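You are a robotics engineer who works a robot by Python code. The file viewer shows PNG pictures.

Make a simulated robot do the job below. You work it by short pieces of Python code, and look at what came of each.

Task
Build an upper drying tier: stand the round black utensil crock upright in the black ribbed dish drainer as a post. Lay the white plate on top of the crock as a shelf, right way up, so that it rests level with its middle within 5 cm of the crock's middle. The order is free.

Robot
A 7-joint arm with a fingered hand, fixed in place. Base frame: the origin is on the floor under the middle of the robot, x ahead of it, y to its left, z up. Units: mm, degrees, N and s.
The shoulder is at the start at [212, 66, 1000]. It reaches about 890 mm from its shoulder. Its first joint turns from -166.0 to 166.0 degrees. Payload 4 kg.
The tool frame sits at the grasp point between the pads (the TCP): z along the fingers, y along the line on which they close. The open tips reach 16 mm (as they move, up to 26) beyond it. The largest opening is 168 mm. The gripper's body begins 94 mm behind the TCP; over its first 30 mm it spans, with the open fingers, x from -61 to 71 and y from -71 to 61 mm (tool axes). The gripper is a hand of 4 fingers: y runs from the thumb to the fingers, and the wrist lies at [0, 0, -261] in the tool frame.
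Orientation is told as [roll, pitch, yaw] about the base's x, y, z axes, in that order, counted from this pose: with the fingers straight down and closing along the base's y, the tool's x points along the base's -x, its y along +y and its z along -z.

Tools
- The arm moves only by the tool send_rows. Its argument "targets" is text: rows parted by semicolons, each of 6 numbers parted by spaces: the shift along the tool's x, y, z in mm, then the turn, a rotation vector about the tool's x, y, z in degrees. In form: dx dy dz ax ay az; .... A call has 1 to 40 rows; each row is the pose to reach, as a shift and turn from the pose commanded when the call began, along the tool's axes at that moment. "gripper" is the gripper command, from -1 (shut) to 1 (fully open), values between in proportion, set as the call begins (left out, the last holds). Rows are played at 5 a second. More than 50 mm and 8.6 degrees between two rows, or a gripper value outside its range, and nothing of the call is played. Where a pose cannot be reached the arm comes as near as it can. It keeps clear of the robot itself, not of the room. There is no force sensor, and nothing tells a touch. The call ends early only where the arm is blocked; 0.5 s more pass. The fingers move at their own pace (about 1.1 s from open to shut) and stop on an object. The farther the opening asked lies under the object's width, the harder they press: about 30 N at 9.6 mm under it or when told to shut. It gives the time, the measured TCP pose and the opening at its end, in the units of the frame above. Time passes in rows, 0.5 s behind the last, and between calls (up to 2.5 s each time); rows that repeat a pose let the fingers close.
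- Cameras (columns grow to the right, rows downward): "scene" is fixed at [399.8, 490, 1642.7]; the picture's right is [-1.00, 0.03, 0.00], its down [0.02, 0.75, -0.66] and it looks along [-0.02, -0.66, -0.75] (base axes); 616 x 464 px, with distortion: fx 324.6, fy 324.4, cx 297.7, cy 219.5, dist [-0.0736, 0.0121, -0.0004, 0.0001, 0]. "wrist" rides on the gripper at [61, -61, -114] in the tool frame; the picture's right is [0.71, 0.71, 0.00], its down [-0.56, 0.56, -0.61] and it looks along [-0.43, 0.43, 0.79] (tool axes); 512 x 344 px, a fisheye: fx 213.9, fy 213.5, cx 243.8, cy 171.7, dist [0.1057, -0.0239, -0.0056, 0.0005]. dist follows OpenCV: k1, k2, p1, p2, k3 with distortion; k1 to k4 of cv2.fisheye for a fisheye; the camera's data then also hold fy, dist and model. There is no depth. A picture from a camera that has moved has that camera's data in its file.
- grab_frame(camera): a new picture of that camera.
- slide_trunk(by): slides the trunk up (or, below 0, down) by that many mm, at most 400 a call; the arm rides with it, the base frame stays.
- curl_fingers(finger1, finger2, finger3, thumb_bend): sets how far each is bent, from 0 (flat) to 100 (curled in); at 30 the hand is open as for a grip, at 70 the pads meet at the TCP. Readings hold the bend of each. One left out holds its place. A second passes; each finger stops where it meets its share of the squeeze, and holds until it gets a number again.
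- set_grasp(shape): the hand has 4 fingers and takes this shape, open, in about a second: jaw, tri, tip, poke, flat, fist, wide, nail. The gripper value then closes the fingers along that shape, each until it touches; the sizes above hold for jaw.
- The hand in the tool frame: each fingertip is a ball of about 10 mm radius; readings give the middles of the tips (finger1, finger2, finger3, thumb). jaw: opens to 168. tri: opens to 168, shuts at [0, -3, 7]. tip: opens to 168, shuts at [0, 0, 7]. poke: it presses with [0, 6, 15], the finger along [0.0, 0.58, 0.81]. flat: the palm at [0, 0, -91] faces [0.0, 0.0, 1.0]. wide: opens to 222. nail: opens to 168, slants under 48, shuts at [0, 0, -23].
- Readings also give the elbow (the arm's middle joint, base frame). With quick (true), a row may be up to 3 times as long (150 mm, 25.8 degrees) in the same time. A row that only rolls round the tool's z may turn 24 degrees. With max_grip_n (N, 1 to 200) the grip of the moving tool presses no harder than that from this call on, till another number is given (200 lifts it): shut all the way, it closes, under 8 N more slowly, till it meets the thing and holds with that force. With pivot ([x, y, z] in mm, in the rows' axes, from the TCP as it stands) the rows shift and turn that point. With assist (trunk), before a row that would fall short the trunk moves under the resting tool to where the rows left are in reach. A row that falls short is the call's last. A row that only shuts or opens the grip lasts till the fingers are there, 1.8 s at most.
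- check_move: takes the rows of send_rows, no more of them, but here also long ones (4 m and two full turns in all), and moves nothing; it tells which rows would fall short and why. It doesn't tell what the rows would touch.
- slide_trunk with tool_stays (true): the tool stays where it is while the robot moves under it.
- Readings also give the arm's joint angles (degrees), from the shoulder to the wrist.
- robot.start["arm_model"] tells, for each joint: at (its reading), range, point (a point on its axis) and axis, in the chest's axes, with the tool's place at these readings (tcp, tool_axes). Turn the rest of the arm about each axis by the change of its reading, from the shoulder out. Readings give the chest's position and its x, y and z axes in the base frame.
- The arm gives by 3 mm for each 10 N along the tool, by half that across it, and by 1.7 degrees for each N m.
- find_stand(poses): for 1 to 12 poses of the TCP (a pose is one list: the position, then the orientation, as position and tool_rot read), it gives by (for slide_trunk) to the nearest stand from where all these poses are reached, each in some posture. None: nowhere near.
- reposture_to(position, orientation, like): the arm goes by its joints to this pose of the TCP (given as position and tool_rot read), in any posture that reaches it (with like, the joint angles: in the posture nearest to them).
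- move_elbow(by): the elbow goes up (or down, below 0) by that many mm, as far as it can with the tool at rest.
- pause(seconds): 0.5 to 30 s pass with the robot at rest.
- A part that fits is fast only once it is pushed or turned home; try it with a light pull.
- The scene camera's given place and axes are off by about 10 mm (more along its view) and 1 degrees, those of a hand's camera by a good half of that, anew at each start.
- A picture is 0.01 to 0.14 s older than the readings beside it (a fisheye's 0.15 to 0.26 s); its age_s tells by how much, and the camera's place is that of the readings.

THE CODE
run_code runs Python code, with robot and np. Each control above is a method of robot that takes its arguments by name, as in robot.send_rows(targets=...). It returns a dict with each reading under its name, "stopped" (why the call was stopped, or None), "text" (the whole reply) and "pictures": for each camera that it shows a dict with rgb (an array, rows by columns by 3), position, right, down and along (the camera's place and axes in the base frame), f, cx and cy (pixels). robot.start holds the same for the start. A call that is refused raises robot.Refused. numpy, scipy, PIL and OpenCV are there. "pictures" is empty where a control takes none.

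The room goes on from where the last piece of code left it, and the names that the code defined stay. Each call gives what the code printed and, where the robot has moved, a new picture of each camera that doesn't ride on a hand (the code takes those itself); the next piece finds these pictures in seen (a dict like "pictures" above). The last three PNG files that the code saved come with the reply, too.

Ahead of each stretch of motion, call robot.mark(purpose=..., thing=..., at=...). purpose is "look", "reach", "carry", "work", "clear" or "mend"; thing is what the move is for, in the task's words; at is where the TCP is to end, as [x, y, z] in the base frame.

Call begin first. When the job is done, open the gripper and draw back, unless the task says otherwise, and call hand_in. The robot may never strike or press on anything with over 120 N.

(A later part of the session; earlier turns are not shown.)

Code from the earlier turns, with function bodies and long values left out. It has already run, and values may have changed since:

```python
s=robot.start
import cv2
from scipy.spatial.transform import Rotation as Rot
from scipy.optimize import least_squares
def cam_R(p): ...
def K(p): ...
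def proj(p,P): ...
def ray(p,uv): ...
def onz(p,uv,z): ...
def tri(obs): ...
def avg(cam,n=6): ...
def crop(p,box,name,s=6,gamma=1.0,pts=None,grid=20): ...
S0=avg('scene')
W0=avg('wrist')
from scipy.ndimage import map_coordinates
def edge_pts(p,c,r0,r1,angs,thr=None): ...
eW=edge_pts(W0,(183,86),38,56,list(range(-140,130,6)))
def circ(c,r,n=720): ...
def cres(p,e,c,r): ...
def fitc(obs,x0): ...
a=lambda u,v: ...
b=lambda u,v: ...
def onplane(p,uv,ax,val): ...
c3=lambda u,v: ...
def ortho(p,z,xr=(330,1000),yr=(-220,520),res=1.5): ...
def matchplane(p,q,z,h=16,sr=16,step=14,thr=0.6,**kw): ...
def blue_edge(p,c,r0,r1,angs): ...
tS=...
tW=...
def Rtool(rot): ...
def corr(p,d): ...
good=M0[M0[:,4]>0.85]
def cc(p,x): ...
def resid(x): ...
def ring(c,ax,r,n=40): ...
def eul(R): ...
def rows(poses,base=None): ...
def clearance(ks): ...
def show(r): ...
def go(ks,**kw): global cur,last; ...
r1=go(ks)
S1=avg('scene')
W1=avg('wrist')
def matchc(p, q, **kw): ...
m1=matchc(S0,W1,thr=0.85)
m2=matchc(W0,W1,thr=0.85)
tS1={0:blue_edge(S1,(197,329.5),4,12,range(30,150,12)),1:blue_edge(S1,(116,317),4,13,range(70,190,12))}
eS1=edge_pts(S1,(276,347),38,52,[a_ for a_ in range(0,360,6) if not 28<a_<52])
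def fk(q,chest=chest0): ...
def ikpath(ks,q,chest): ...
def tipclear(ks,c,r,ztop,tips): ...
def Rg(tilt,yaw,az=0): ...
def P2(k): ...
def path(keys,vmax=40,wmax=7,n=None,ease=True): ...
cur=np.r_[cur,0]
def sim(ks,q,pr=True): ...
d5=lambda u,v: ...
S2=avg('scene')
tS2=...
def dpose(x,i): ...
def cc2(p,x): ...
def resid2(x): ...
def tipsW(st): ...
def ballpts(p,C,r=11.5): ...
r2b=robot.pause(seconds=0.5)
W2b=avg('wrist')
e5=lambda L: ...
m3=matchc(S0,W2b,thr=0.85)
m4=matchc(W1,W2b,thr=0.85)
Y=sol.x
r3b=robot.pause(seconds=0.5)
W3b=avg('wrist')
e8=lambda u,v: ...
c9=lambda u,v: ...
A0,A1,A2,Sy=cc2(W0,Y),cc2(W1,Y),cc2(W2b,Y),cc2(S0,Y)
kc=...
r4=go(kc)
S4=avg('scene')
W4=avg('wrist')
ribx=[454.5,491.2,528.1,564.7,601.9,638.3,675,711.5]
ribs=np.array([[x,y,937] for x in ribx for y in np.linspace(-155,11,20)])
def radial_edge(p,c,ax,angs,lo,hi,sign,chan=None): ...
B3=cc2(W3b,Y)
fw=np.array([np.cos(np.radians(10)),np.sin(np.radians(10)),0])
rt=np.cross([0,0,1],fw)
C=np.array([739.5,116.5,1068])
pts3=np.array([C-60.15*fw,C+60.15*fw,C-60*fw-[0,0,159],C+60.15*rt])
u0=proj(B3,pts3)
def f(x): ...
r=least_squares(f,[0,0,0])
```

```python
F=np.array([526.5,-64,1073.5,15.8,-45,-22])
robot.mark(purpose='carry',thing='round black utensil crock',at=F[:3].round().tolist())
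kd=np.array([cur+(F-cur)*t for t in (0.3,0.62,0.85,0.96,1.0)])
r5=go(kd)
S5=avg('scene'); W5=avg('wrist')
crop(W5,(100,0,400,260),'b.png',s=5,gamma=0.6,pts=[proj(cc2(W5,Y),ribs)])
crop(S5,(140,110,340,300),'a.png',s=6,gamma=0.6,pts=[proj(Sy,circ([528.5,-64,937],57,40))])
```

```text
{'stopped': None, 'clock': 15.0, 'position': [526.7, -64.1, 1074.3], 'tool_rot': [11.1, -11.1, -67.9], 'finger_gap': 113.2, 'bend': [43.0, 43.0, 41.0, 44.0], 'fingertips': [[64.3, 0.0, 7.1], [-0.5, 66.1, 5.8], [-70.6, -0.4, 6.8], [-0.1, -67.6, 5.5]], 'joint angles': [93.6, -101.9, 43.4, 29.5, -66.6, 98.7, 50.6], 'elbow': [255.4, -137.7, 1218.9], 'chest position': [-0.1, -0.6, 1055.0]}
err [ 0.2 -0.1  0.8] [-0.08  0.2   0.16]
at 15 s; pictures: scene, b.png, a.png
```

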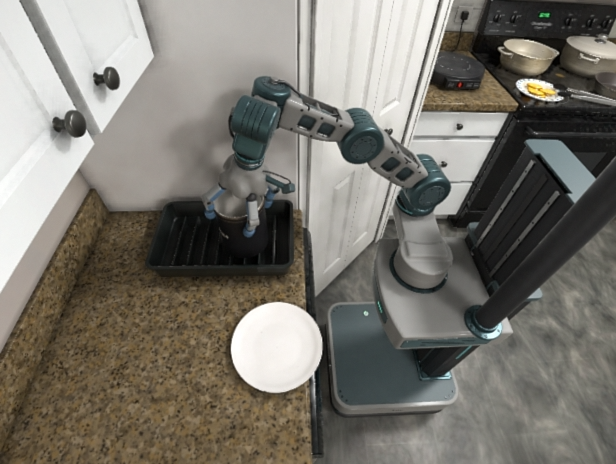

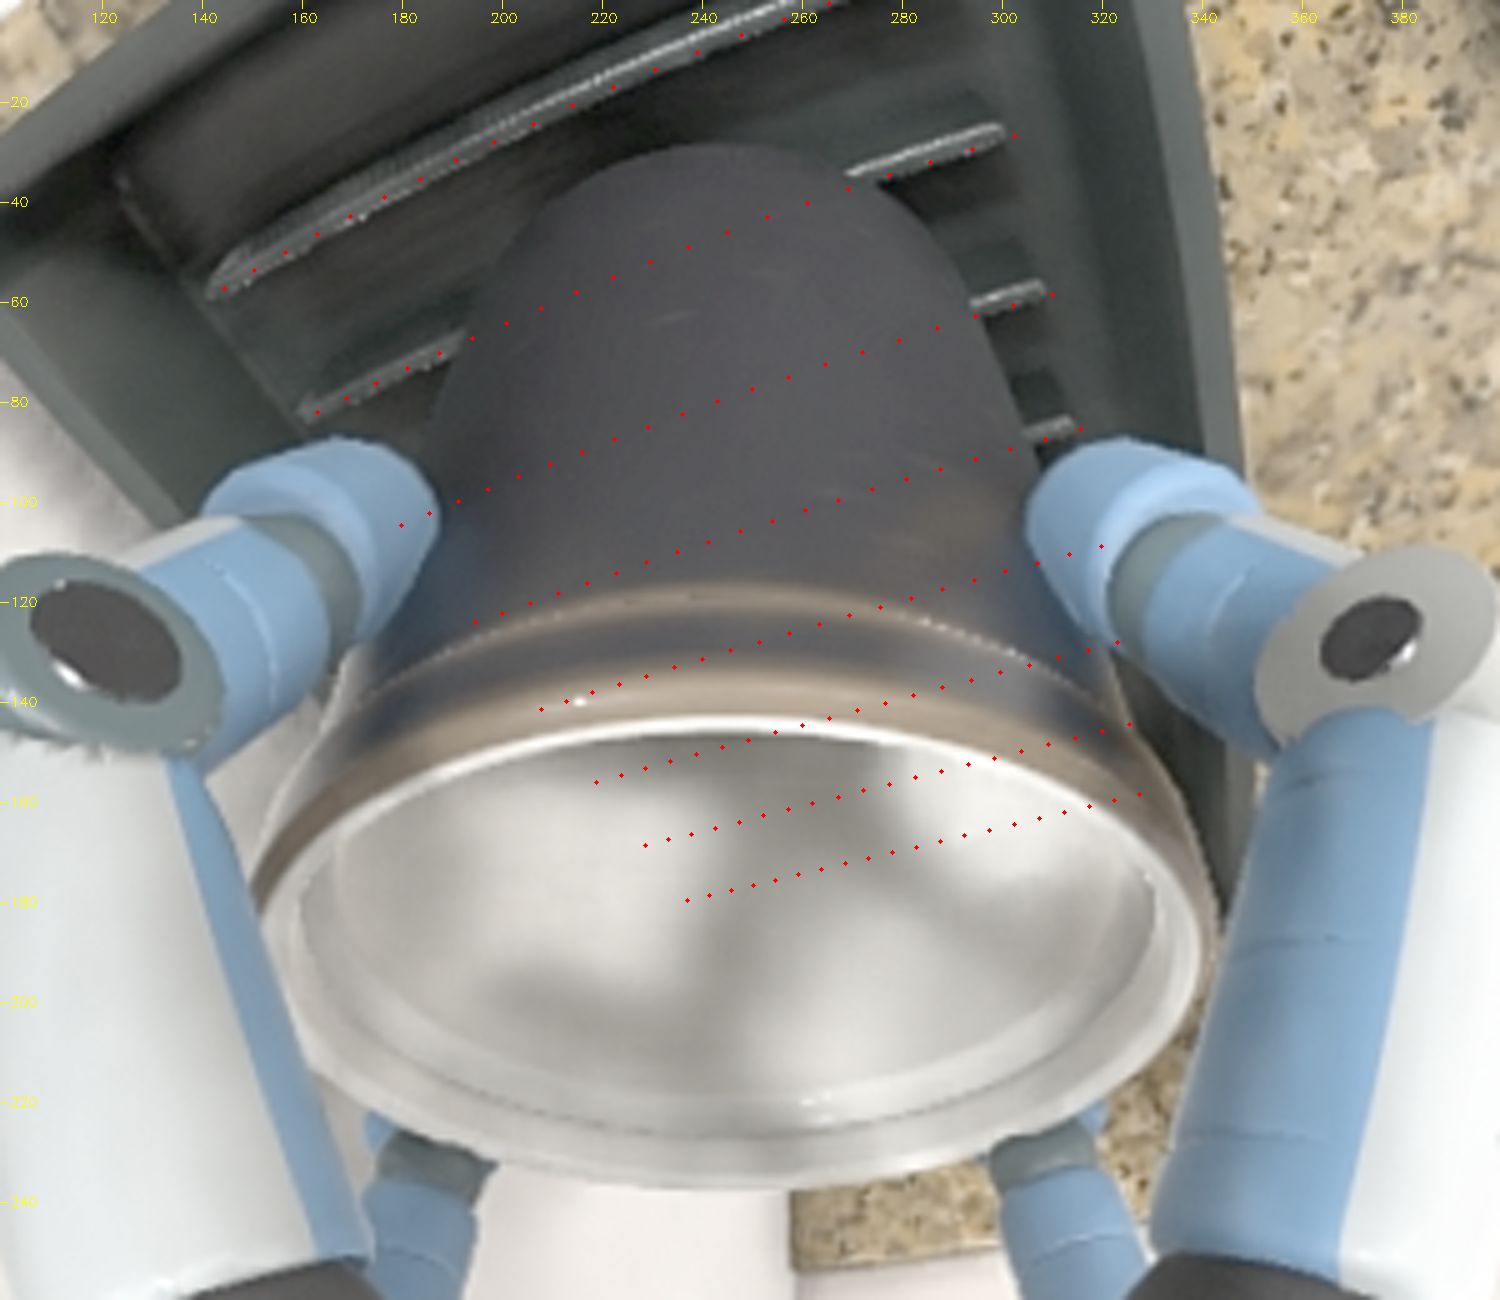

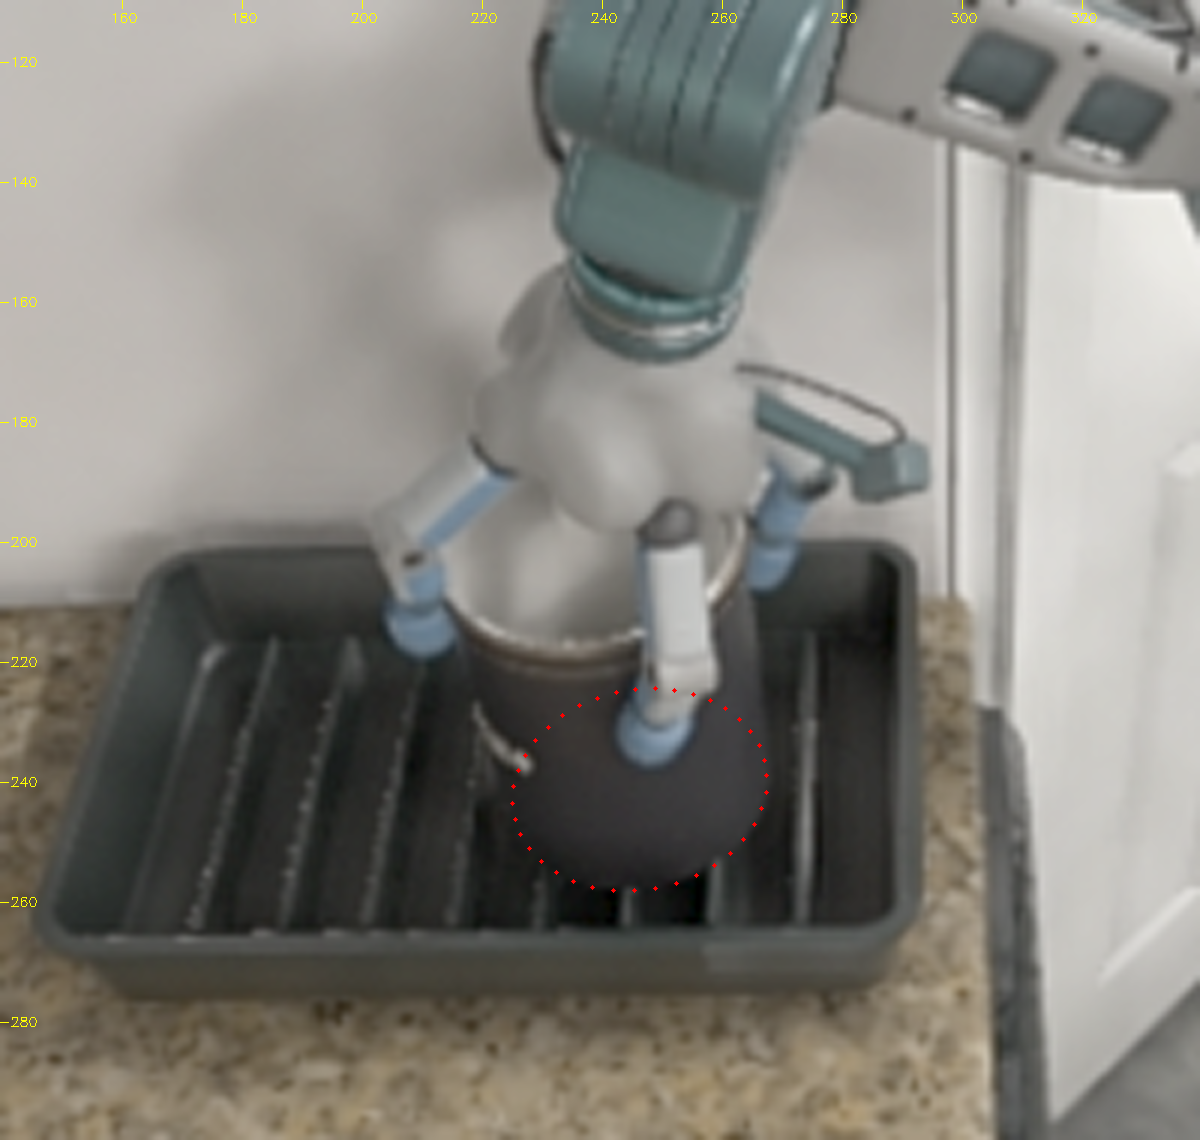

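```python
def matchY(p,q,**kw): return matchplane(cc2(p,Y),cc2(q,Y),Y[12],**kw)
m5=matchY(S0,W4,thr=0.85); m6=matchY(S0,W5,thr=0.85); m7=matchY(S0,W3b,thr=0.85); m8=matchY(W3b,W5,thr=0.8); m9=matchY(W0,W5,thr=0.8); m10=matchY(W1,W5,thr=0.8)
for m in (m5,m6,m7,m8,m9,m10): print(len(m), m[:,7:].mean(0).round(2) if len(m) else None, m[:,7:].std(0).round(2) if len(m) else None)
views=[W0,W1,W2b,W3b,W4,W5]; states=[s,r1,r2b,r3b,r4,r5]
pairs=[(S0,W0,good),(S0,W1,m1),(W0,W1,m2),(S0,W2b,m3),(W1,W2b,m4)]+[t for t in [(S0,W4,m5),(S0,W5,m6),(S0,W3b,m7),(W3b,W5,m8),(W0,W5,m9),(W1,W5,m10)] if len(t[2])]
SP,SR=1.2,0.2
Y0=np.r_[Y,np.zeros(18)]
sol=least_squares(resid2,Y0,loss='soft_l1'); Y=sol.x
print(round(sol.cost,1),Y[:16].round(2),'\n',np.sqrt(np.diag(np.linalg.inv(sol.jac.T@sol.jac)))[:16].round(2),'\n',Y[16:].reshape(-1,6).round(2))
A0,A1,A2,A4,A5,Sy=[cc2(p,Y) for p in (W0,W1,W2b,W4,W5,S0)]
f5=lambda u,v:e5([(u,v)])[0]
print('near2',tri([(A0,e8(718,403)),(A4,f5(1005,93)),(A5,f5(1003,130))]))
print('near3',tri([(A0,e8(662,519)),(A4,f5(1042,246)),(A5,f5(1046,288))]))
print('near4',tri([(A0,e8(614,628)),(A4,f5(1073,380)),(A5,f5(1075,424))]))
print('far2',tri([(Sy,c9(1140,225)),(A4,f5(326,369)),(A5,f5(298,412))]))
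print('far1',tri([(Sy,c9(1260,226)),(A4,f5(234,244)),(A5,f5(208,291))]))
print('far8',tri([(A0,e8(137,730)),(A1,e8(490,901)),(A2,e8(143,553)),(Sy,c9(456,234))]))
print('far5',tri([(A0,e8(199,435)),(A1,e8(208,523)),(Sy,c9(800,230))]))
print('plate',fitc([(Sy,eS1),(A0,eW)],[450,200,930,105]))
```

```text
110 [-0.81  2.83] [0.77 1.12]
101 [-4.49  0.24] [0.62 0.28]
36 [-0.47  0.49] [0.14 0.64]
18 [-3.66 -0.18] [0.15 0.19]
1 [-3.52 -0.26] [0. 0.]
100 [-4.59  0.34] [0.54 0.37]
43.8 [  0.81 -11.09  20.63  -0.65  -0.32  -0.41  -1.74  -6.04  -8.81   0.1   -0.14   0.4  907.55   3.05   0.06  11.56] 
 [1.6  1.9  2.39 0.12 0.14 0.12 0.51 1.05 1.23 0.11 0.13 0.1  1.82 0.57 0.99 0.51] 
 [[-0.2  -0.96  1.21 -0.   -0.01  0.01]
 [-0.57 -0.25 -0.37  0.02 -0.01 -0.11]
 [-1.    2.67 -0.25  0.05 -0.22 -0.09]
 [-0.05  0.05 -0.68  0.01 -0.04  0.05]
 [ 0.88 -0.18 -0.18 -0.08  0.08 -0.15]
 [ 1.18  0.19  0.51 -0.01 -0.1  -0.21]]
near2 (array([491.63970119,   9.91988104, 935.01130908]), [array([-0.1,  0.2]), array([-0.2, -0. ]), array([-0. , -0.2])])
near3 (array([528.39797684,   9.95378106, 936.01047285]), [array([-0.1,  0.2]), array([ 0.2, -0.2]), array([-0.5, -0.2])])
near4 (array([565.04731631,   9.96063568, 936.67452335]), [array([-0.2,  0.3]), array([-0.1, -0.5]), array([-0.2, -0.1])])
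far2 (array([ 492.59468599, -162.50165227,  931.43094007]), [array([0., 0.]), array([-0.5, -0.2]), array([0.6, 0.4])])
far1 (array([ 454.44720733, -162.0111965 ,  931.29241265]), [array([-0.2, -0.1]), array([0.1, 0.2]), array([-0.1, -0.6])])
far8 (array([ 710.74423022, -152.52051917,  940.16749952]), [array([-0.4, -0.2]), array([0.2, 0. ]), array([-0.4,  0.5]), array([0.1, 0.6])])
far5 (array([ 601.36163947, -155.47279975,  938.32558984]), [array([-0.1, -0.1]), array([-0.3, -0. ]), array([-0.2,  0.2])])
plate (array([439.85016797, 212.5845788 , 928.54962895,  99.86907743]), np.float64(0.5561432582246304))
at 15 s; pictures: none, as the robot has not moved
```

```python
robot.mark(purpose='carry',thing='round black utensil crock',at=[526,-64,1070])
r6=go([cur+np.array([0,0,-3,0,0,0])])
W6=avg('wrist',3)
print(np.abs(cv2.GaussianBlur(W6['rgb'].astype(float)-W5['rgb'],(0,0),1))[100:240,170:320].max())
robot.mark(purpose='clear',thing='round black utensil crock',at=[526,-64,1070])
r7=robot.set_grasp(shape='wide'); show(r7); last=r7
S7=avg('scene'); W7=avg('wrist')
crop(W7,(0,0,512,344),'b.png',s=3,gamma=0.7)
crop(S7,(140,110,340,300),'a.png',s=6,gamma=0.6,pts=[proj(Sy,circ([528.5,-64,937],57,40))])
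```

```text
{'stopped': None, 'clock': 15.7, 'position': [526.4, -64.5, 1073.5], 'tool_rot': [11.3, -10.9, -68.1], 'finger_gap': 113.1, 'bend': [44.0, 43.0, 41.0, 44.0], 'fingertips': [[64.3, 0.0, 7.1], [-0.5, 66.1, 5.8], [-69.5, 0.3, 6.1], [-0.1, -67.6, 5.5]], 'joint angles': [94.1, -102.1, 43.6, 29.4, -67.0, 98.5, 50.8], 'elbow': [253.3, -139.8, 1220.3], 'chest position': [-0.4, -0.7, 1055.4]}
err [-0.1 -0.5  3. ] [0.18 0.09 0.  ]
32.63423291929711
{'stopped': None, 'clock': 16.6, 'position': [526.8, -63.6, 1070.8], 'tool_rot': [11.1, -11.3, -68.0], 'finger_gap': 220.2, 'bend': [11.0, 10.0, 10.0, 9.0], 'fingertips': [[117.3, -0.4, -8.3], [0.4, 118.9, -8.8], [-117.5, 0.4, -8.5], [0.1, -116.6, -7.6]], 'joint angles': [94.6, -102.7, 44.5, 28.6, -67.6, 98.6, 51.4], 'elbow': [252.8, -137.0, 1217.9], 'chest position': [-0.5, 1.0, 1054.6]}
at 17 s; pictures: scene, b.png, a.png
```

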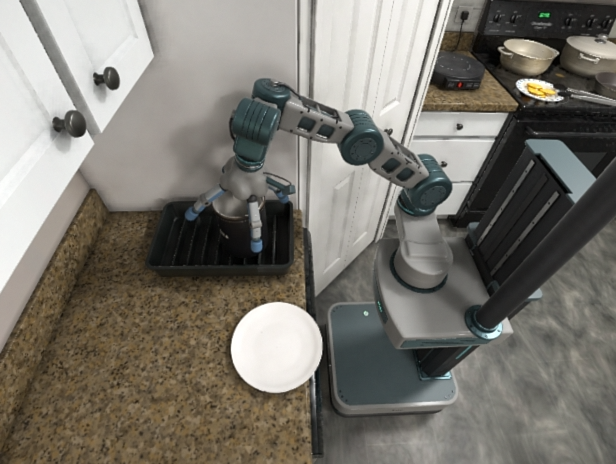

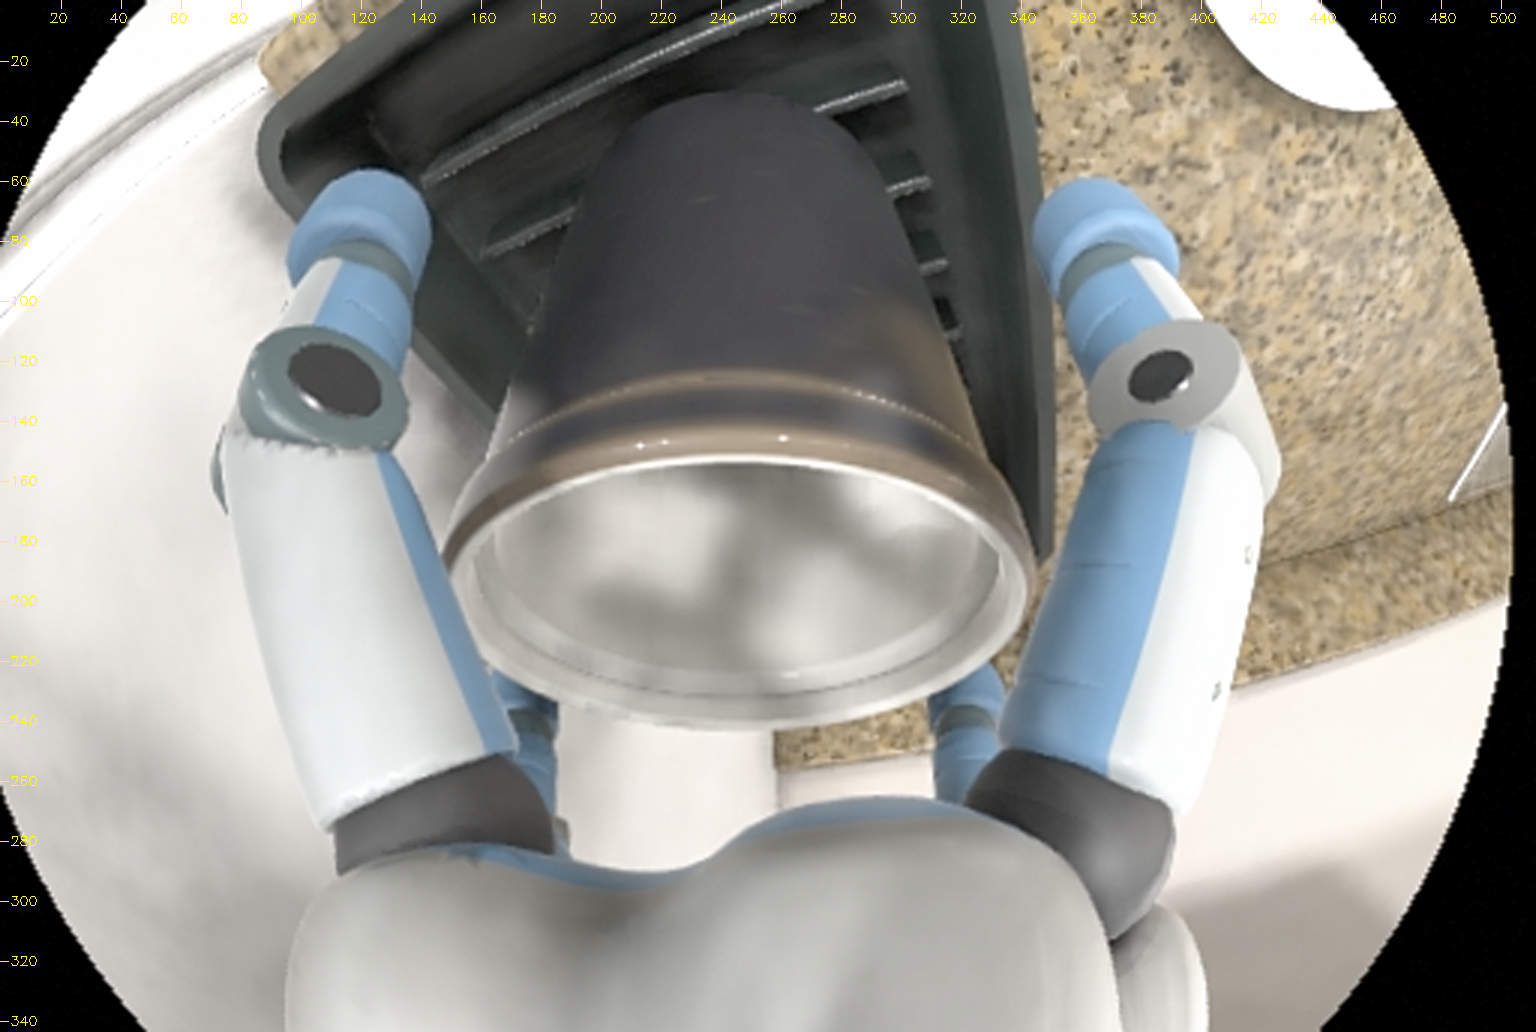

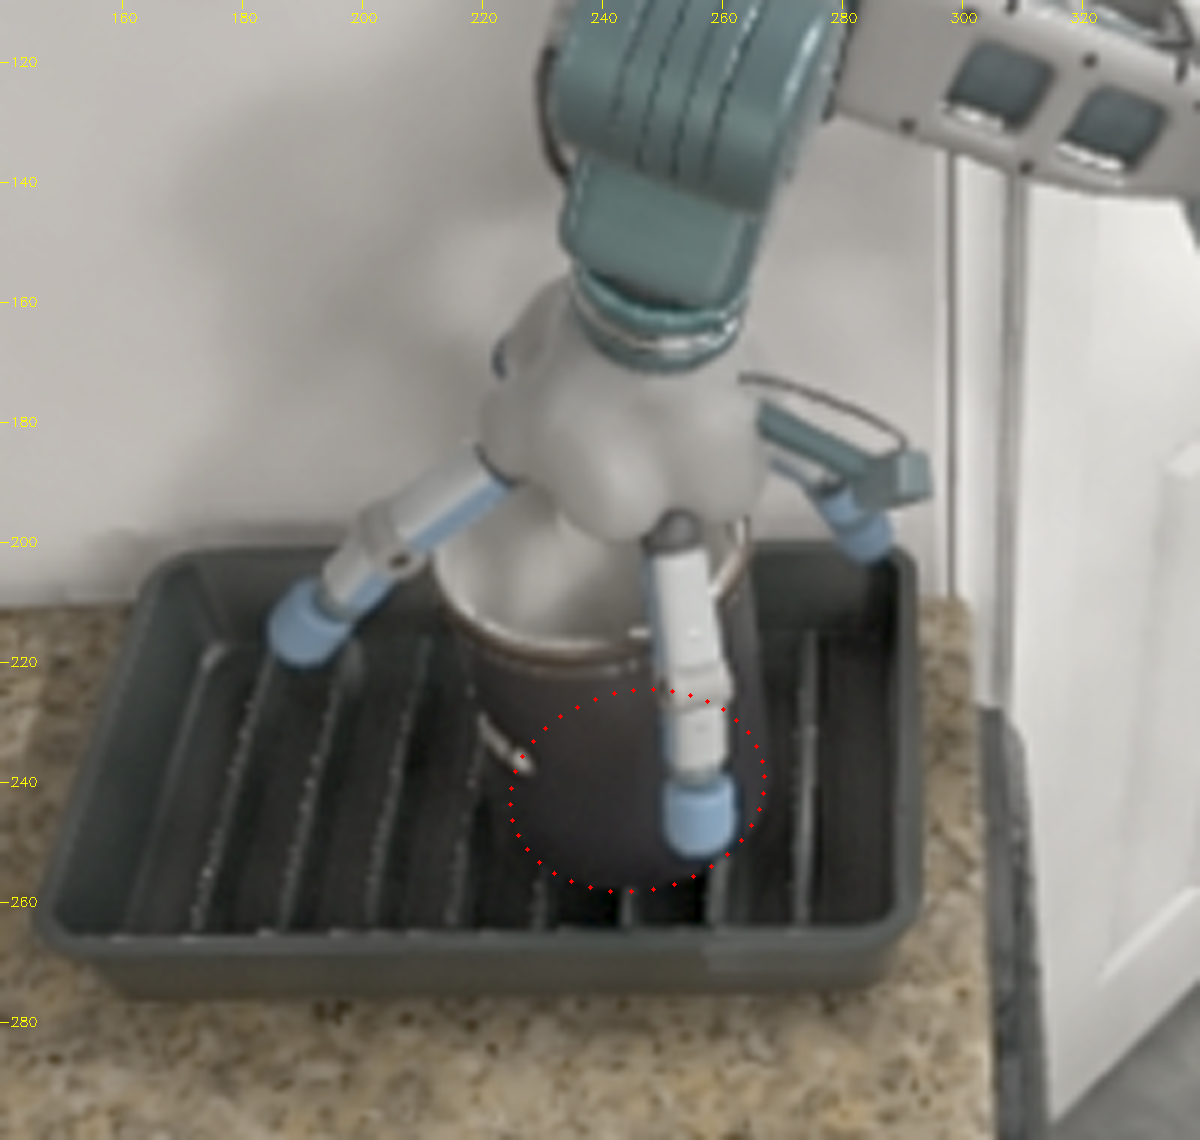

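```python
f6=lambda u,v:np.array([u/6+140-.42,v/6+110-.42])
R7=Rtool(r7['tool_rot']); p7=np.array(r7['position'])
def intool(p,uv,R,p0,ax,val):
    d=ray(p,uv)@R; o=(p['position']-p0)@R; t=(val-o[ax])/d[:,ax]; return o+d*t[:,None]
print('f2 tip/knuckle/base',intool(Sy,[f6(303,632)],R7,p7,0,0).round(),intool(Sy,[f6(400,562)],R7,p7,0,10).round())
# knuckle discs in the hand camera (thumb: side face at x=+10)
for nm,W,st,uv in (('open',W0,s,(129.3,129.7)),('grip',W4,r4,(121,127.5)),('wide',W7,r7,(111,126))):
    q=corr(W,Y[6:12]); print(nm,intool(q,[uv],Rtool(st['tool_rot']),np.array(st['position']),0,11).round(),st['fingertips'][3])
print(robot.check_move(targets='0 0 0 0 0 0')['text'])
kp=path([cur,[520,-58,1125,14,-45,-19],[495,10,1150,8,-45,-10],[455,150,1095,2,-45,-2],[440,210,1020,0,-45,0],[439.8,212.5,975,0,-45,0]],vmax=38,wmax=6)
qp=sim(kp,r7['joint angles'])
wide=[[121,0,-12],[0,121,-12],[-121,0,-12],[0,-121,-12]]
print(tipclear(kp,[529,-64],63,1099,wide),tipclear(kp,[529,-64],63,1099,np.array(wide)*[.72,.72,4.2]))
print(robot.check_move(targets=rows([P2(k) for k in kp]))['text'])
```

```text
f2 tip/knuckle/base [[  0. 117.  -4.]] [[ 10.  84. -52.]]
open [[ 11. -76. -50.]] [-0.1, -92.8, 6.7]
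grip [[ 11. -79. -49.]] [-0.1, -67.6, 5.5]
wide [[ 11. -82. -52.]] [0.1, -116.6, -7.6]
every row is in reach
fingertips at the last pose, as now bent (base frame): [[482.0, 44.0, 1056.0], [631.0, -15.0, 1103.0], [568.0, -171.0, 1103.0], [419.0, -110.0, 1056.0]]
[ 526.  -64. 1079.   16.  -45.  -22.] [  93. -101.   42.   31.  -66.   98.   50.] sh [  50. -165.] el [ 252. -136. 1224.] j5 [ 441. -110. 1321.] wr [ 461.  -38. 1330.]
[ 525.  -63. 1096.   15.  -45.  -21.] [ 89. -98.  38.  35. -62.  98.  46.] sh [  61. -165.] el [ 248. -137. 1240.] j5 [ 437. -109. 1337.] wr [ 461.  -38. 1347.]
[ 522.  -60. 1117.   15.  -45.  -20.] [ 84. -93.  32.  41. -56.  98.  39.] sh [  77. -164.] el [ 243. -137. 1259.] j5 [ 431. -106. 1357.] wr [ 460.  -38. 1370.]
[ 517.  -52. 1132.   13.  -45.  -18.] [ 79. -89.  26.  47. -49.  98.  31.] sh [  92. -162.] el [ 236. -134. 1275.] j5 [ 424.  -98. 1372.] wr [ 460.  -34. 1386.]
[ 508.  -29. 1143.   11.  -45.  -14.] [ 72. -87.  20.  54. -38.  99.  21.] sh [ 111. -157.] el [ 231. -125. 1289.] j5 [ 417.  -76. 1383.] wr [ 460.  -17. 1399.]
[ 498.   -1. 1149.    9.  -45.  -11.] [ 66. -86.  17.  57. -28. 100.  13.] sh [ 127. -151.] el [ 230. -113. 1296.] j5 [ 412.  -47. 1389.] wr [ 460.    7. 1407.]
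[ 490.   27. 1149.    7.  -45.   -9.] [ 63. -87.  16.  59. -22. 100.  10.] sh [ 136. -146.] el [ 232. -102. 1297.] j5 [ 409.  -22. 1389.] wr [ 458.   32. 1407.]
[ 481.   57. 1141.    6.  -45.   -7.] [ 60. -89.  16.  60. -19. 100.   9.] sh [ 143. -143.] el [ 236.  -91. 1297.] j5 [ 407.    5. 1384.] wr [ 455.   60. 1401.]
[ 472.   88. 1129.    4.  -45.   -5.] [ 58. -91.  17.  61. -17.  99.  10.] sh [ 148. -139.] el [ 240.  -78. 1295.] j5 [ 406.   33. 1374.] wr [ 452.   90. 1389.]
[ 463.  119. 1114.    3.  -45.   -3.] [ 56. -94.  19.  62. -16.  97.  12.] sh [ 153. -136.] el [ 246.  -64. 1292.] j5 [ 406.   60. 1362.] wr [ 449.  120. 1374.]
[ 456.  147. 1097.    2.  -45.   -2.] [ 54. -95.  20.  63. -15.  96.  14.] sh [ 157. -134.] el [ 251.  -51. 1288.] j5 [ 405.   85. 1349.] wr [ 446.  147. 1358.]
[ 449.  173. 1077.    1.  -45.   -1.] [ 53. -97.  23.  63. -15.  93.  15.] sh [ 159. -132.] el [ 256.  -37. 1282.] j5 [ 405.  109. 1332.] wr [ 444.  173. 1337.]
[ 443.  198. 1049.    0.  -45.   -0.] [  55. -102.   28.   61.  -16.   91.   18.] sh [ 155. -135.] el [ 262.  -22. 1268.] j5 [ 407.  132. 1308.] wr [ 441.  198. 1310.]
[ 440.  210. 1021.    0.  -45.   -0.] [  62. -109.   36.   54.  -17.   90.   19.] sh [ 138. -146.] el [ 263.  -12. 1246.] j5 [ 407.  142. 1282.] wr [ 440.  210. 1282.]
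[440. 212. 998.   0. -45.   0.] [  69. -115.   43.   47.  -19.   90.   20.] sh [ 119. -154.] el [ 261.   -8. 1223.] j5 [ 408.  144. 1259.] wr [ 440.  212. 1259.]
[440. 212. 982.   0. -45.   0.] [  74. -119.   47.   43.  -20.   90.   20.] sh [ 106. -158.] el [ 259.   -5. 1207.] j5 [ 409.  144. 1243.] wr [ 440.  212. 1243.]
[440. 212. 975.   0. -45.   0.] [  76. -120.   49.   41.  -21.   90.   21.] sh [ 101. -160.] el [ 258.   -4. 1200.] j5 [ 409.  144. 1236.] wr [ 440.  212. 1236.]
[ 41.  47.  52.  58.  62.  63.  60.  51.  37.  32.  49.  75. 101. 113. 115. 116. 116.] [ 24.  34.  52.  67.  80.  91.  95.  86.  76.  76.  87. 104. 127. 139. 141. 142. 142.]
every row is in reach
fingertips at the last pose, as now bent (base frame): [[357.0, 296.0, 984.0], [524.0, 297.0, 985.0], [524.0, 129.0, 985.0], [357.0, 129.0, 984.0]]
at 17 s; pictures: scene
```

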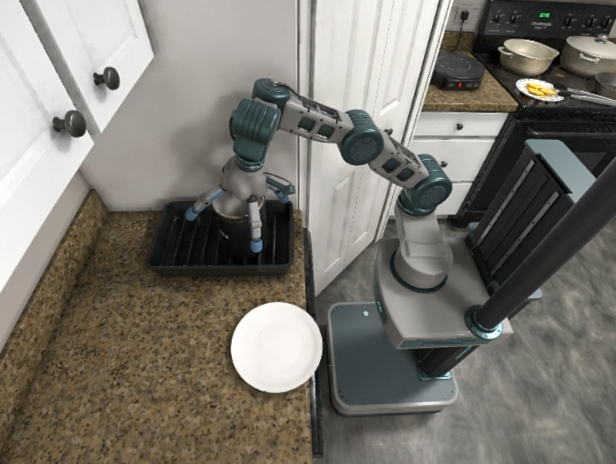

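```python
robot.mark(purpose='reach',thing='white plate',at=[440,212,920])
r8=go(np.vstack([kp,kp[-1:]]))
S8=avg('scene'); W8=avg('wrist')
pl=np.array([439.85,212.6,928.5,99.9])
crop(W8,(0,0,512,344),'b.png',s=3,gamma=1,pts=[proj(cc2(W8,Y),circ(pl[:3],pl[3],60))])
crop(S8,(140,140,380,410),'a.png',s=5,gamma=0.7,pts=[proj(Sy,circ(pl[:3],pl[3],60)),proj(Sy,circ([529,-64,1098],60,40))])
```

```text
{'stopped': None, 'clock': 20.5, 'position': [441.1, 214.2, 975.9], 'tool_rot': [0.2, 0.0, -45.2], 'finger_gap': 221.8, 'bend': [7.0, 8.0, 8.0, 4.0], 'fingertips': [[122.1, 0.8, -11.7], [0.3, 121.0, -10.2], [-120.9, 0.1, -11.0], [0.0, -120.9, -11.2]], 'joint angles': [73.0, -116.8, 49.1, 40.7, -31.6, 89.9, 30.6], 'elbow': [269.7, -5.5, 1197.6], 'chest position': [-0.3, 1.1, 1054.7]}
err [1.3 1.7 0.9] [ 0.14 -0.14 -0.2 ]
at 21 s; pictures: scene, b.png, a.png
```

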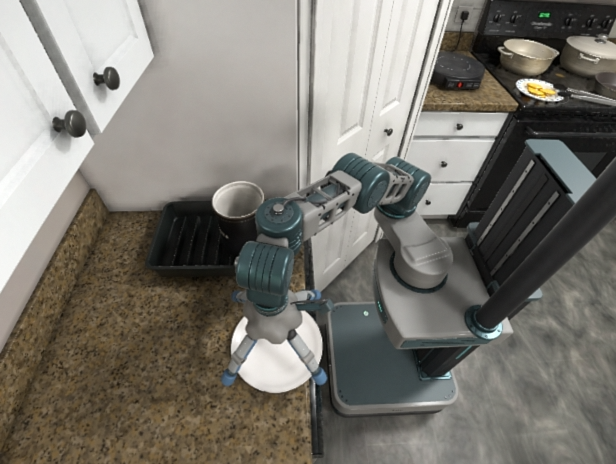

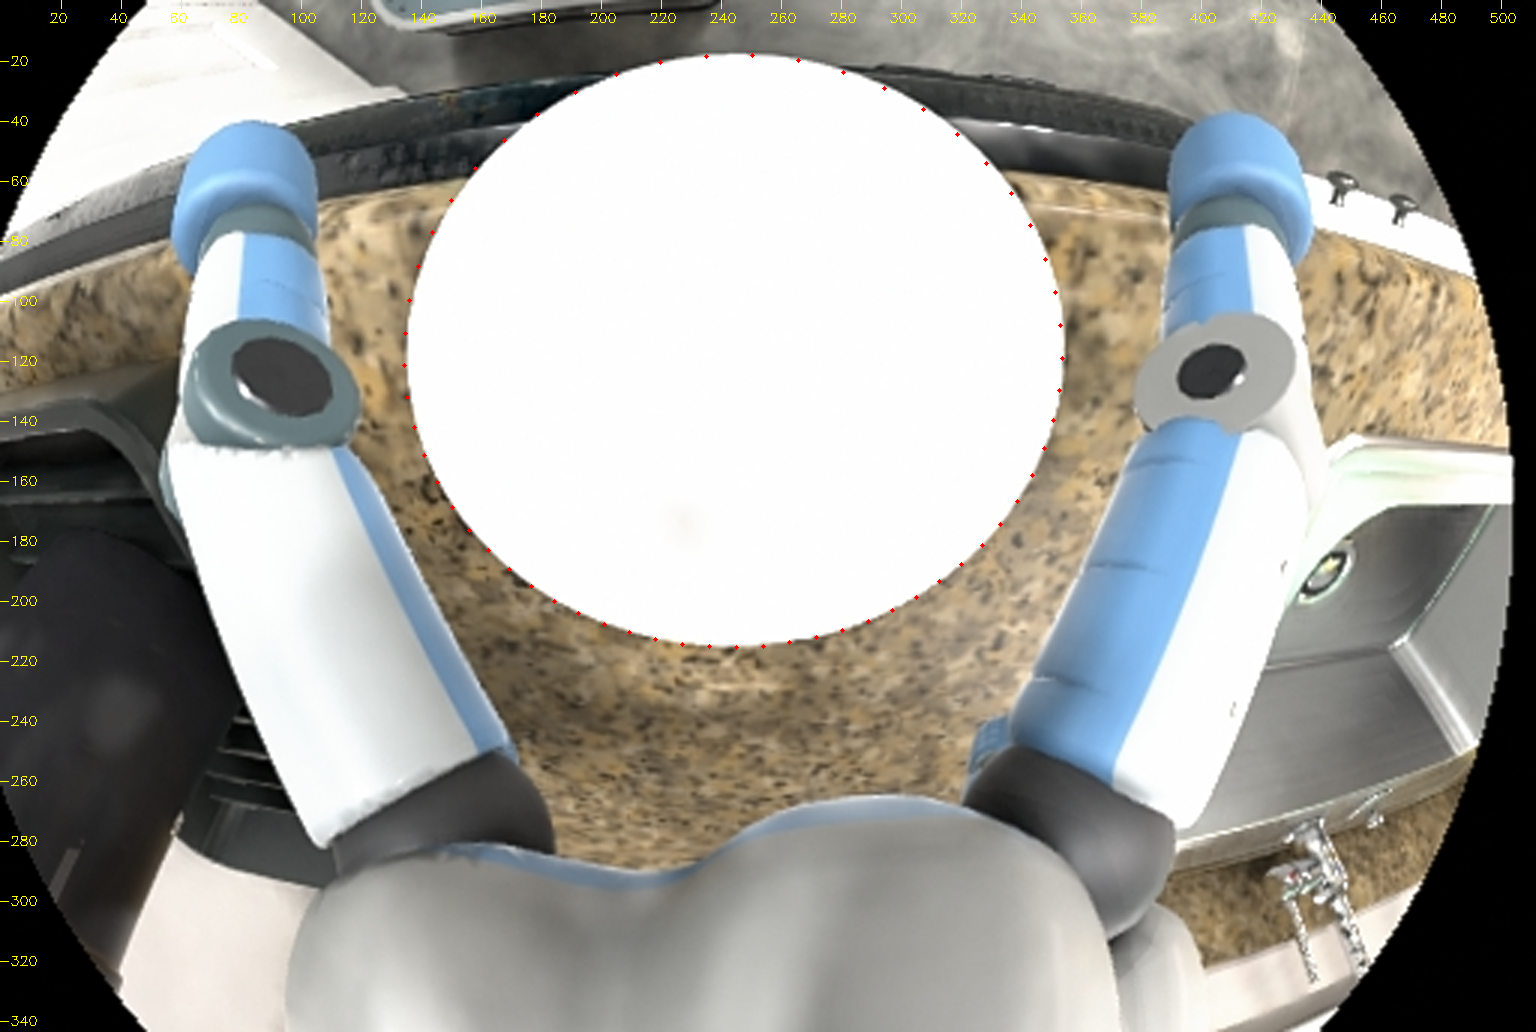

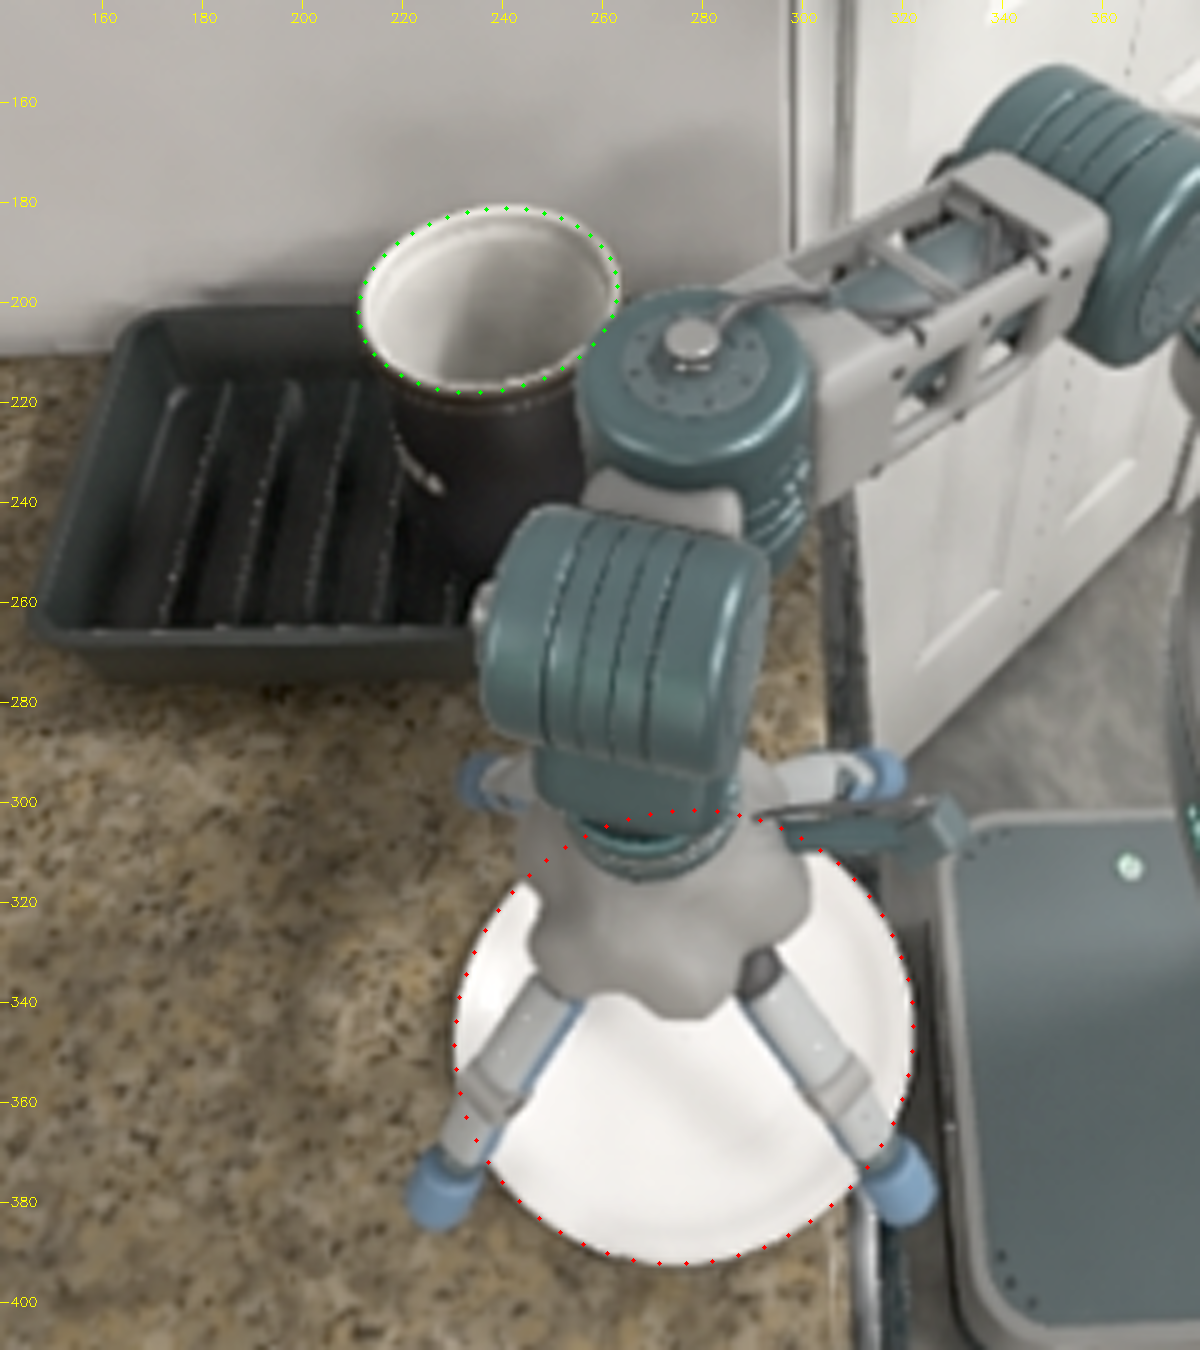

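```python
m11=matchY(S0,W8,thr=0.85); m12=matchY(W0,W8,thr=0.85); m13=matchY(W5,W8,thr=0.85)
for m in (m11,m12,m13): print(len(m), m[:,7:].mean(0).round(2) if len(m) else None)
views.append(W8); states.append(r8)
pairs+= [t for t in [(S0,W8,m11),(W0,W8,m12),(W5,W8,m13)] if len(t[2])]
r8f=dict(r8); r8f['fingertips']=[[121,0,-11.3],[0,121,-11.3],[-121,0,-11.3],[0,-121,-11.3]]
tW8={3:blue_edge(W8,(83,61),12,28,range(-150,-20,12)),0:blue_edge(W8,(411,58),12,28,range(-160,-40,12))}
tS8={0:blue_edge(S8,(319.5,377.5),3,11,range(-10,120,12)),1:blue_edge(S8,(227,379),3,11,range(60,200,12)),3:blue_edge(S8,(315.5,294.5),2,9,range(-90,40,15)),2:blue_edge(S8,(236,296),2,9,range(130,250,15))}
tipobs=[(S0,s,tS),(W0,s,tW),(S1,r1,tS1),(S2,r2b,tS2),(W8,r8f,tW8),(S8,r8f,tS8)]
Y0=np.r_[Y,np.zeros(6)]
sol=least_squares(resid2,Y0,loss='soft_l1'); Y=sol.x
print(round(sol.cost,1),Y[:16].round(2),'\n',np.sqrt(np.diag(np.linalg.inv(sol.jac.T@sol.jac)))[:16].round(2),'\n',Y[16:].reshape(-1,6).round(2))
Sy=cc2(S0,Y); A8=cc2(W8,Y); A0=cc2(W0,Y)
eW8=radial_edge(W8,(245,116),(109,99),range(0,360,8),-8,8,-1,chan=lambda g:g.min(2))
pl,e=fitc([(Sy,eS1),(A0,eW),(A8,eW8)],pl); print('plate',pl,e)
q=corr(W8,Y[6:12]); print('knuckle',intool(q,[(94,125.3)],Rtool(r8['tool_rot']),np.array(r8['position']),0,11).round())
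eC=radial_edge(S8,(237.5,199.5),(26.5,19),list(range(60,340,10)),-3,3,-1)
r=least_squares(lambda x:cres(Sy,eC,[x[0],x[1],1098],x[2]),[529,-64,60],loss='soft_l1'); print('crock',r.x)
crop(S8,(205,170,345,395),'a.png',s=6,gamma=0.7,pts=[np.vstack(list(tS8.values())),np.vstack([ballpts(Sy,C) for C in tipsW(r8f)]),eC])
crop(W8,(40,10,460,240),'b.png',s=3,pts=[np.vstack(list(tW8.values())),np.vstack([ballpts(A8,C,10) for C in tipsW(r8f)]),eW8])
```

```text
32 [-0.48  1.06]
16 [-0.49  1.17]
35 [-0.48  0.79]
69.3 [  0.31  -9.92  20.8   -0.58  -0.32  -0.38  -1.92  -5.69  -7.86   0.17  -0.21   0.41 906.85   2.83  -0.02  11.94] 
 [1.5  1.76 2.07 0.11 0.12 0.11 0.45 0.89 1.04 0.1  0.11 0.09 1.58 0.53 0.98 0.37] 
 [[-0.07 -0.66  1.42 -0.01  0.01  0.01]
 [-0.77 -0.21 -0.41  0.02 -0.04 -0.06]
 [-1.01  2.42 -0.19  0.03 -0.18 -0.04]
 [-0.2  -0.2  -0.67  0.   -0.05  0.1 ]
 [ 0.8  -0.1  -0.14 -0.09  0.03 -0.09]
 [ 1.09  0.09  0.54 -0.   -0.14 -0.14]
 [ 0.24  0.08 -0.15 -0.16 -0.14 -0.16]]
plate [440.53645    212.47930273 927.54325219  99.88922375] 0.5391182450979679
knuckle [[ 11. -87. -58.]]
crock [528.15931092 -65.13723084  60.58030332]
at 21 s; pictures: a.png, b.png
```

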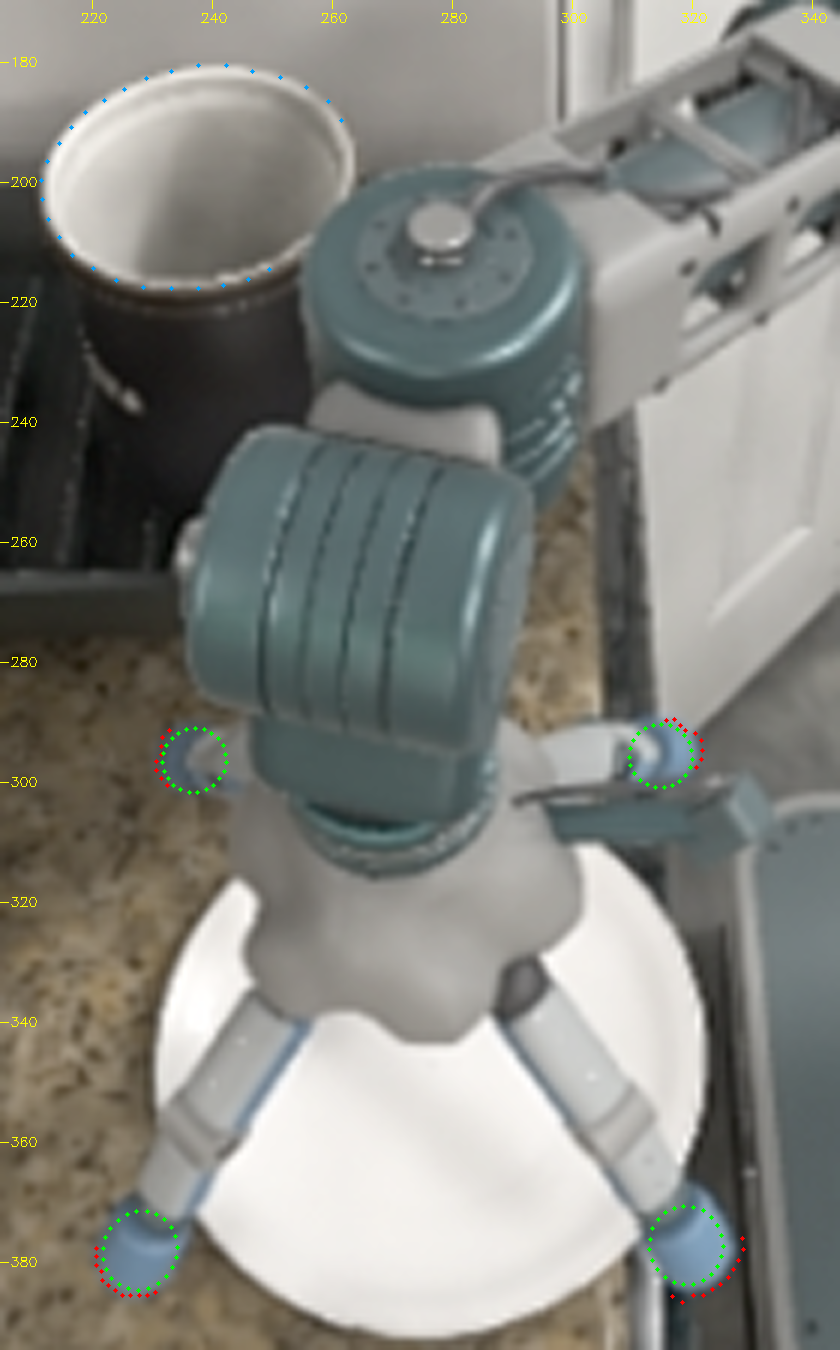

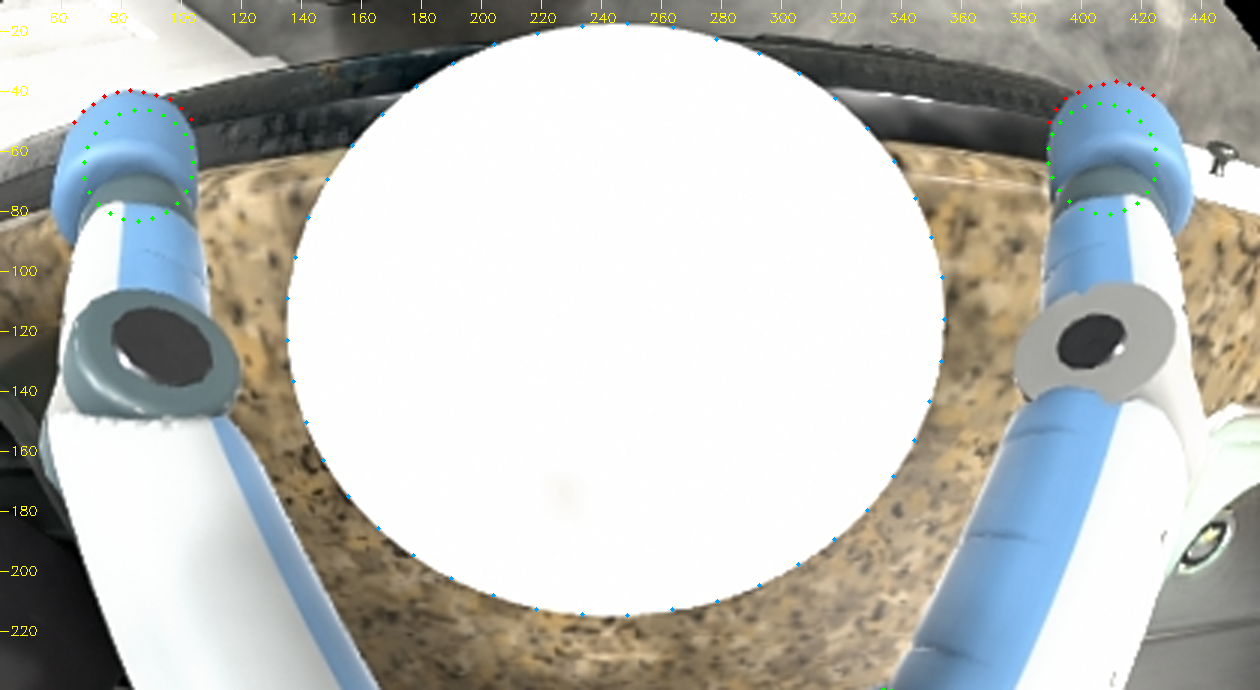

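```python
Gp=np.array([439.3,211.4,912.5,0,-45,0])
robot.mark(purpose='reach',thing='white plate',at=[440,212,913])
kd=np.array([cur+(Gp-cur)*t for t in (0.2,0.48,0.72,0.88,0.97,1.0)]); kd[1:,:2]=Gp[:2]
r9=go(kd)
S9=avg('scene',3); W9=avg('wrist',3)
crop(W9,(0,0,512,344),'a.png',s=3,pts=[proj(cc2(W9,Y),circ(pl[:3],pl[3],60))])
if r9['stopped'] is None and abs(r9['position'][2]-Gp[2])<2.5:
    r10=go([Gp],gripper=-1)
    S10=avg('scene',3); W10=avg('wrist',3)
    crop(W10,(0,0,512,344),'b.png',s=3,pts=[proj(cc2(W10,Y),circ(pl[:3],pl[3],60))])
    crop(S10,(205,270,345,410),'c.png',s=7,gamma=0.8,pts=[proj(Sy,circ(pl[:3],pl[3],60))])
```

```text
{'stopped': None, 'clock': 22.0, 'position': [440.4, 210.8, 914.1], 'tool_rot': [0.1, 0.0, -45.1], 'finger_gap': 221.8, 'bend': [7.0, 8.0, 8.0, 4.0], 'fingertips': [[122.1, 0.8, -11.7], [0.3, 121.0, -10.2], [-120.9, 0.1, -11.0], [0.0, -120.9, -11.2]], 'joint angles': [87.4, -128.2, 66.4, 23.4, -34.4, 89.9, 30.3], 'elbow': [260.2, 1.6, 1137.7], 'chest position': [-0.2, -0.3, 1065.1]}
err [ 1.1 -0.6  1.6] [ 0.07 -0.07 -0.1 ]
{'stopped': None, 'clock': 23.1, 'position': [441.7, 213.1, 914.6], 'tool_rot': [0.2, 0.2, -45.2], 'finger_gap': 205.4, 'bend': [15.0, 16.0, 16.0, 6.0], 'fingertips': [[113.2, 0.0, -5.8], [0.2, 111.7, -5.2], [-111.7, -0.1, -5.6], [-0.3, -112.4, -4.8]], 'joint angles': [87.3, -128.1, 66.2, 23.7, -34.3, 89.9, 30.3], 'elbow': [261.9, -0.1, 1136.5], 'chest position': [-0.1, -0.3, 1065.1]}
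err [2.4 1.7 2.1] [ 0.28 -0.   -0.2 ]
at 23 s; pictures: scene, a.png, b.png, c.png
```

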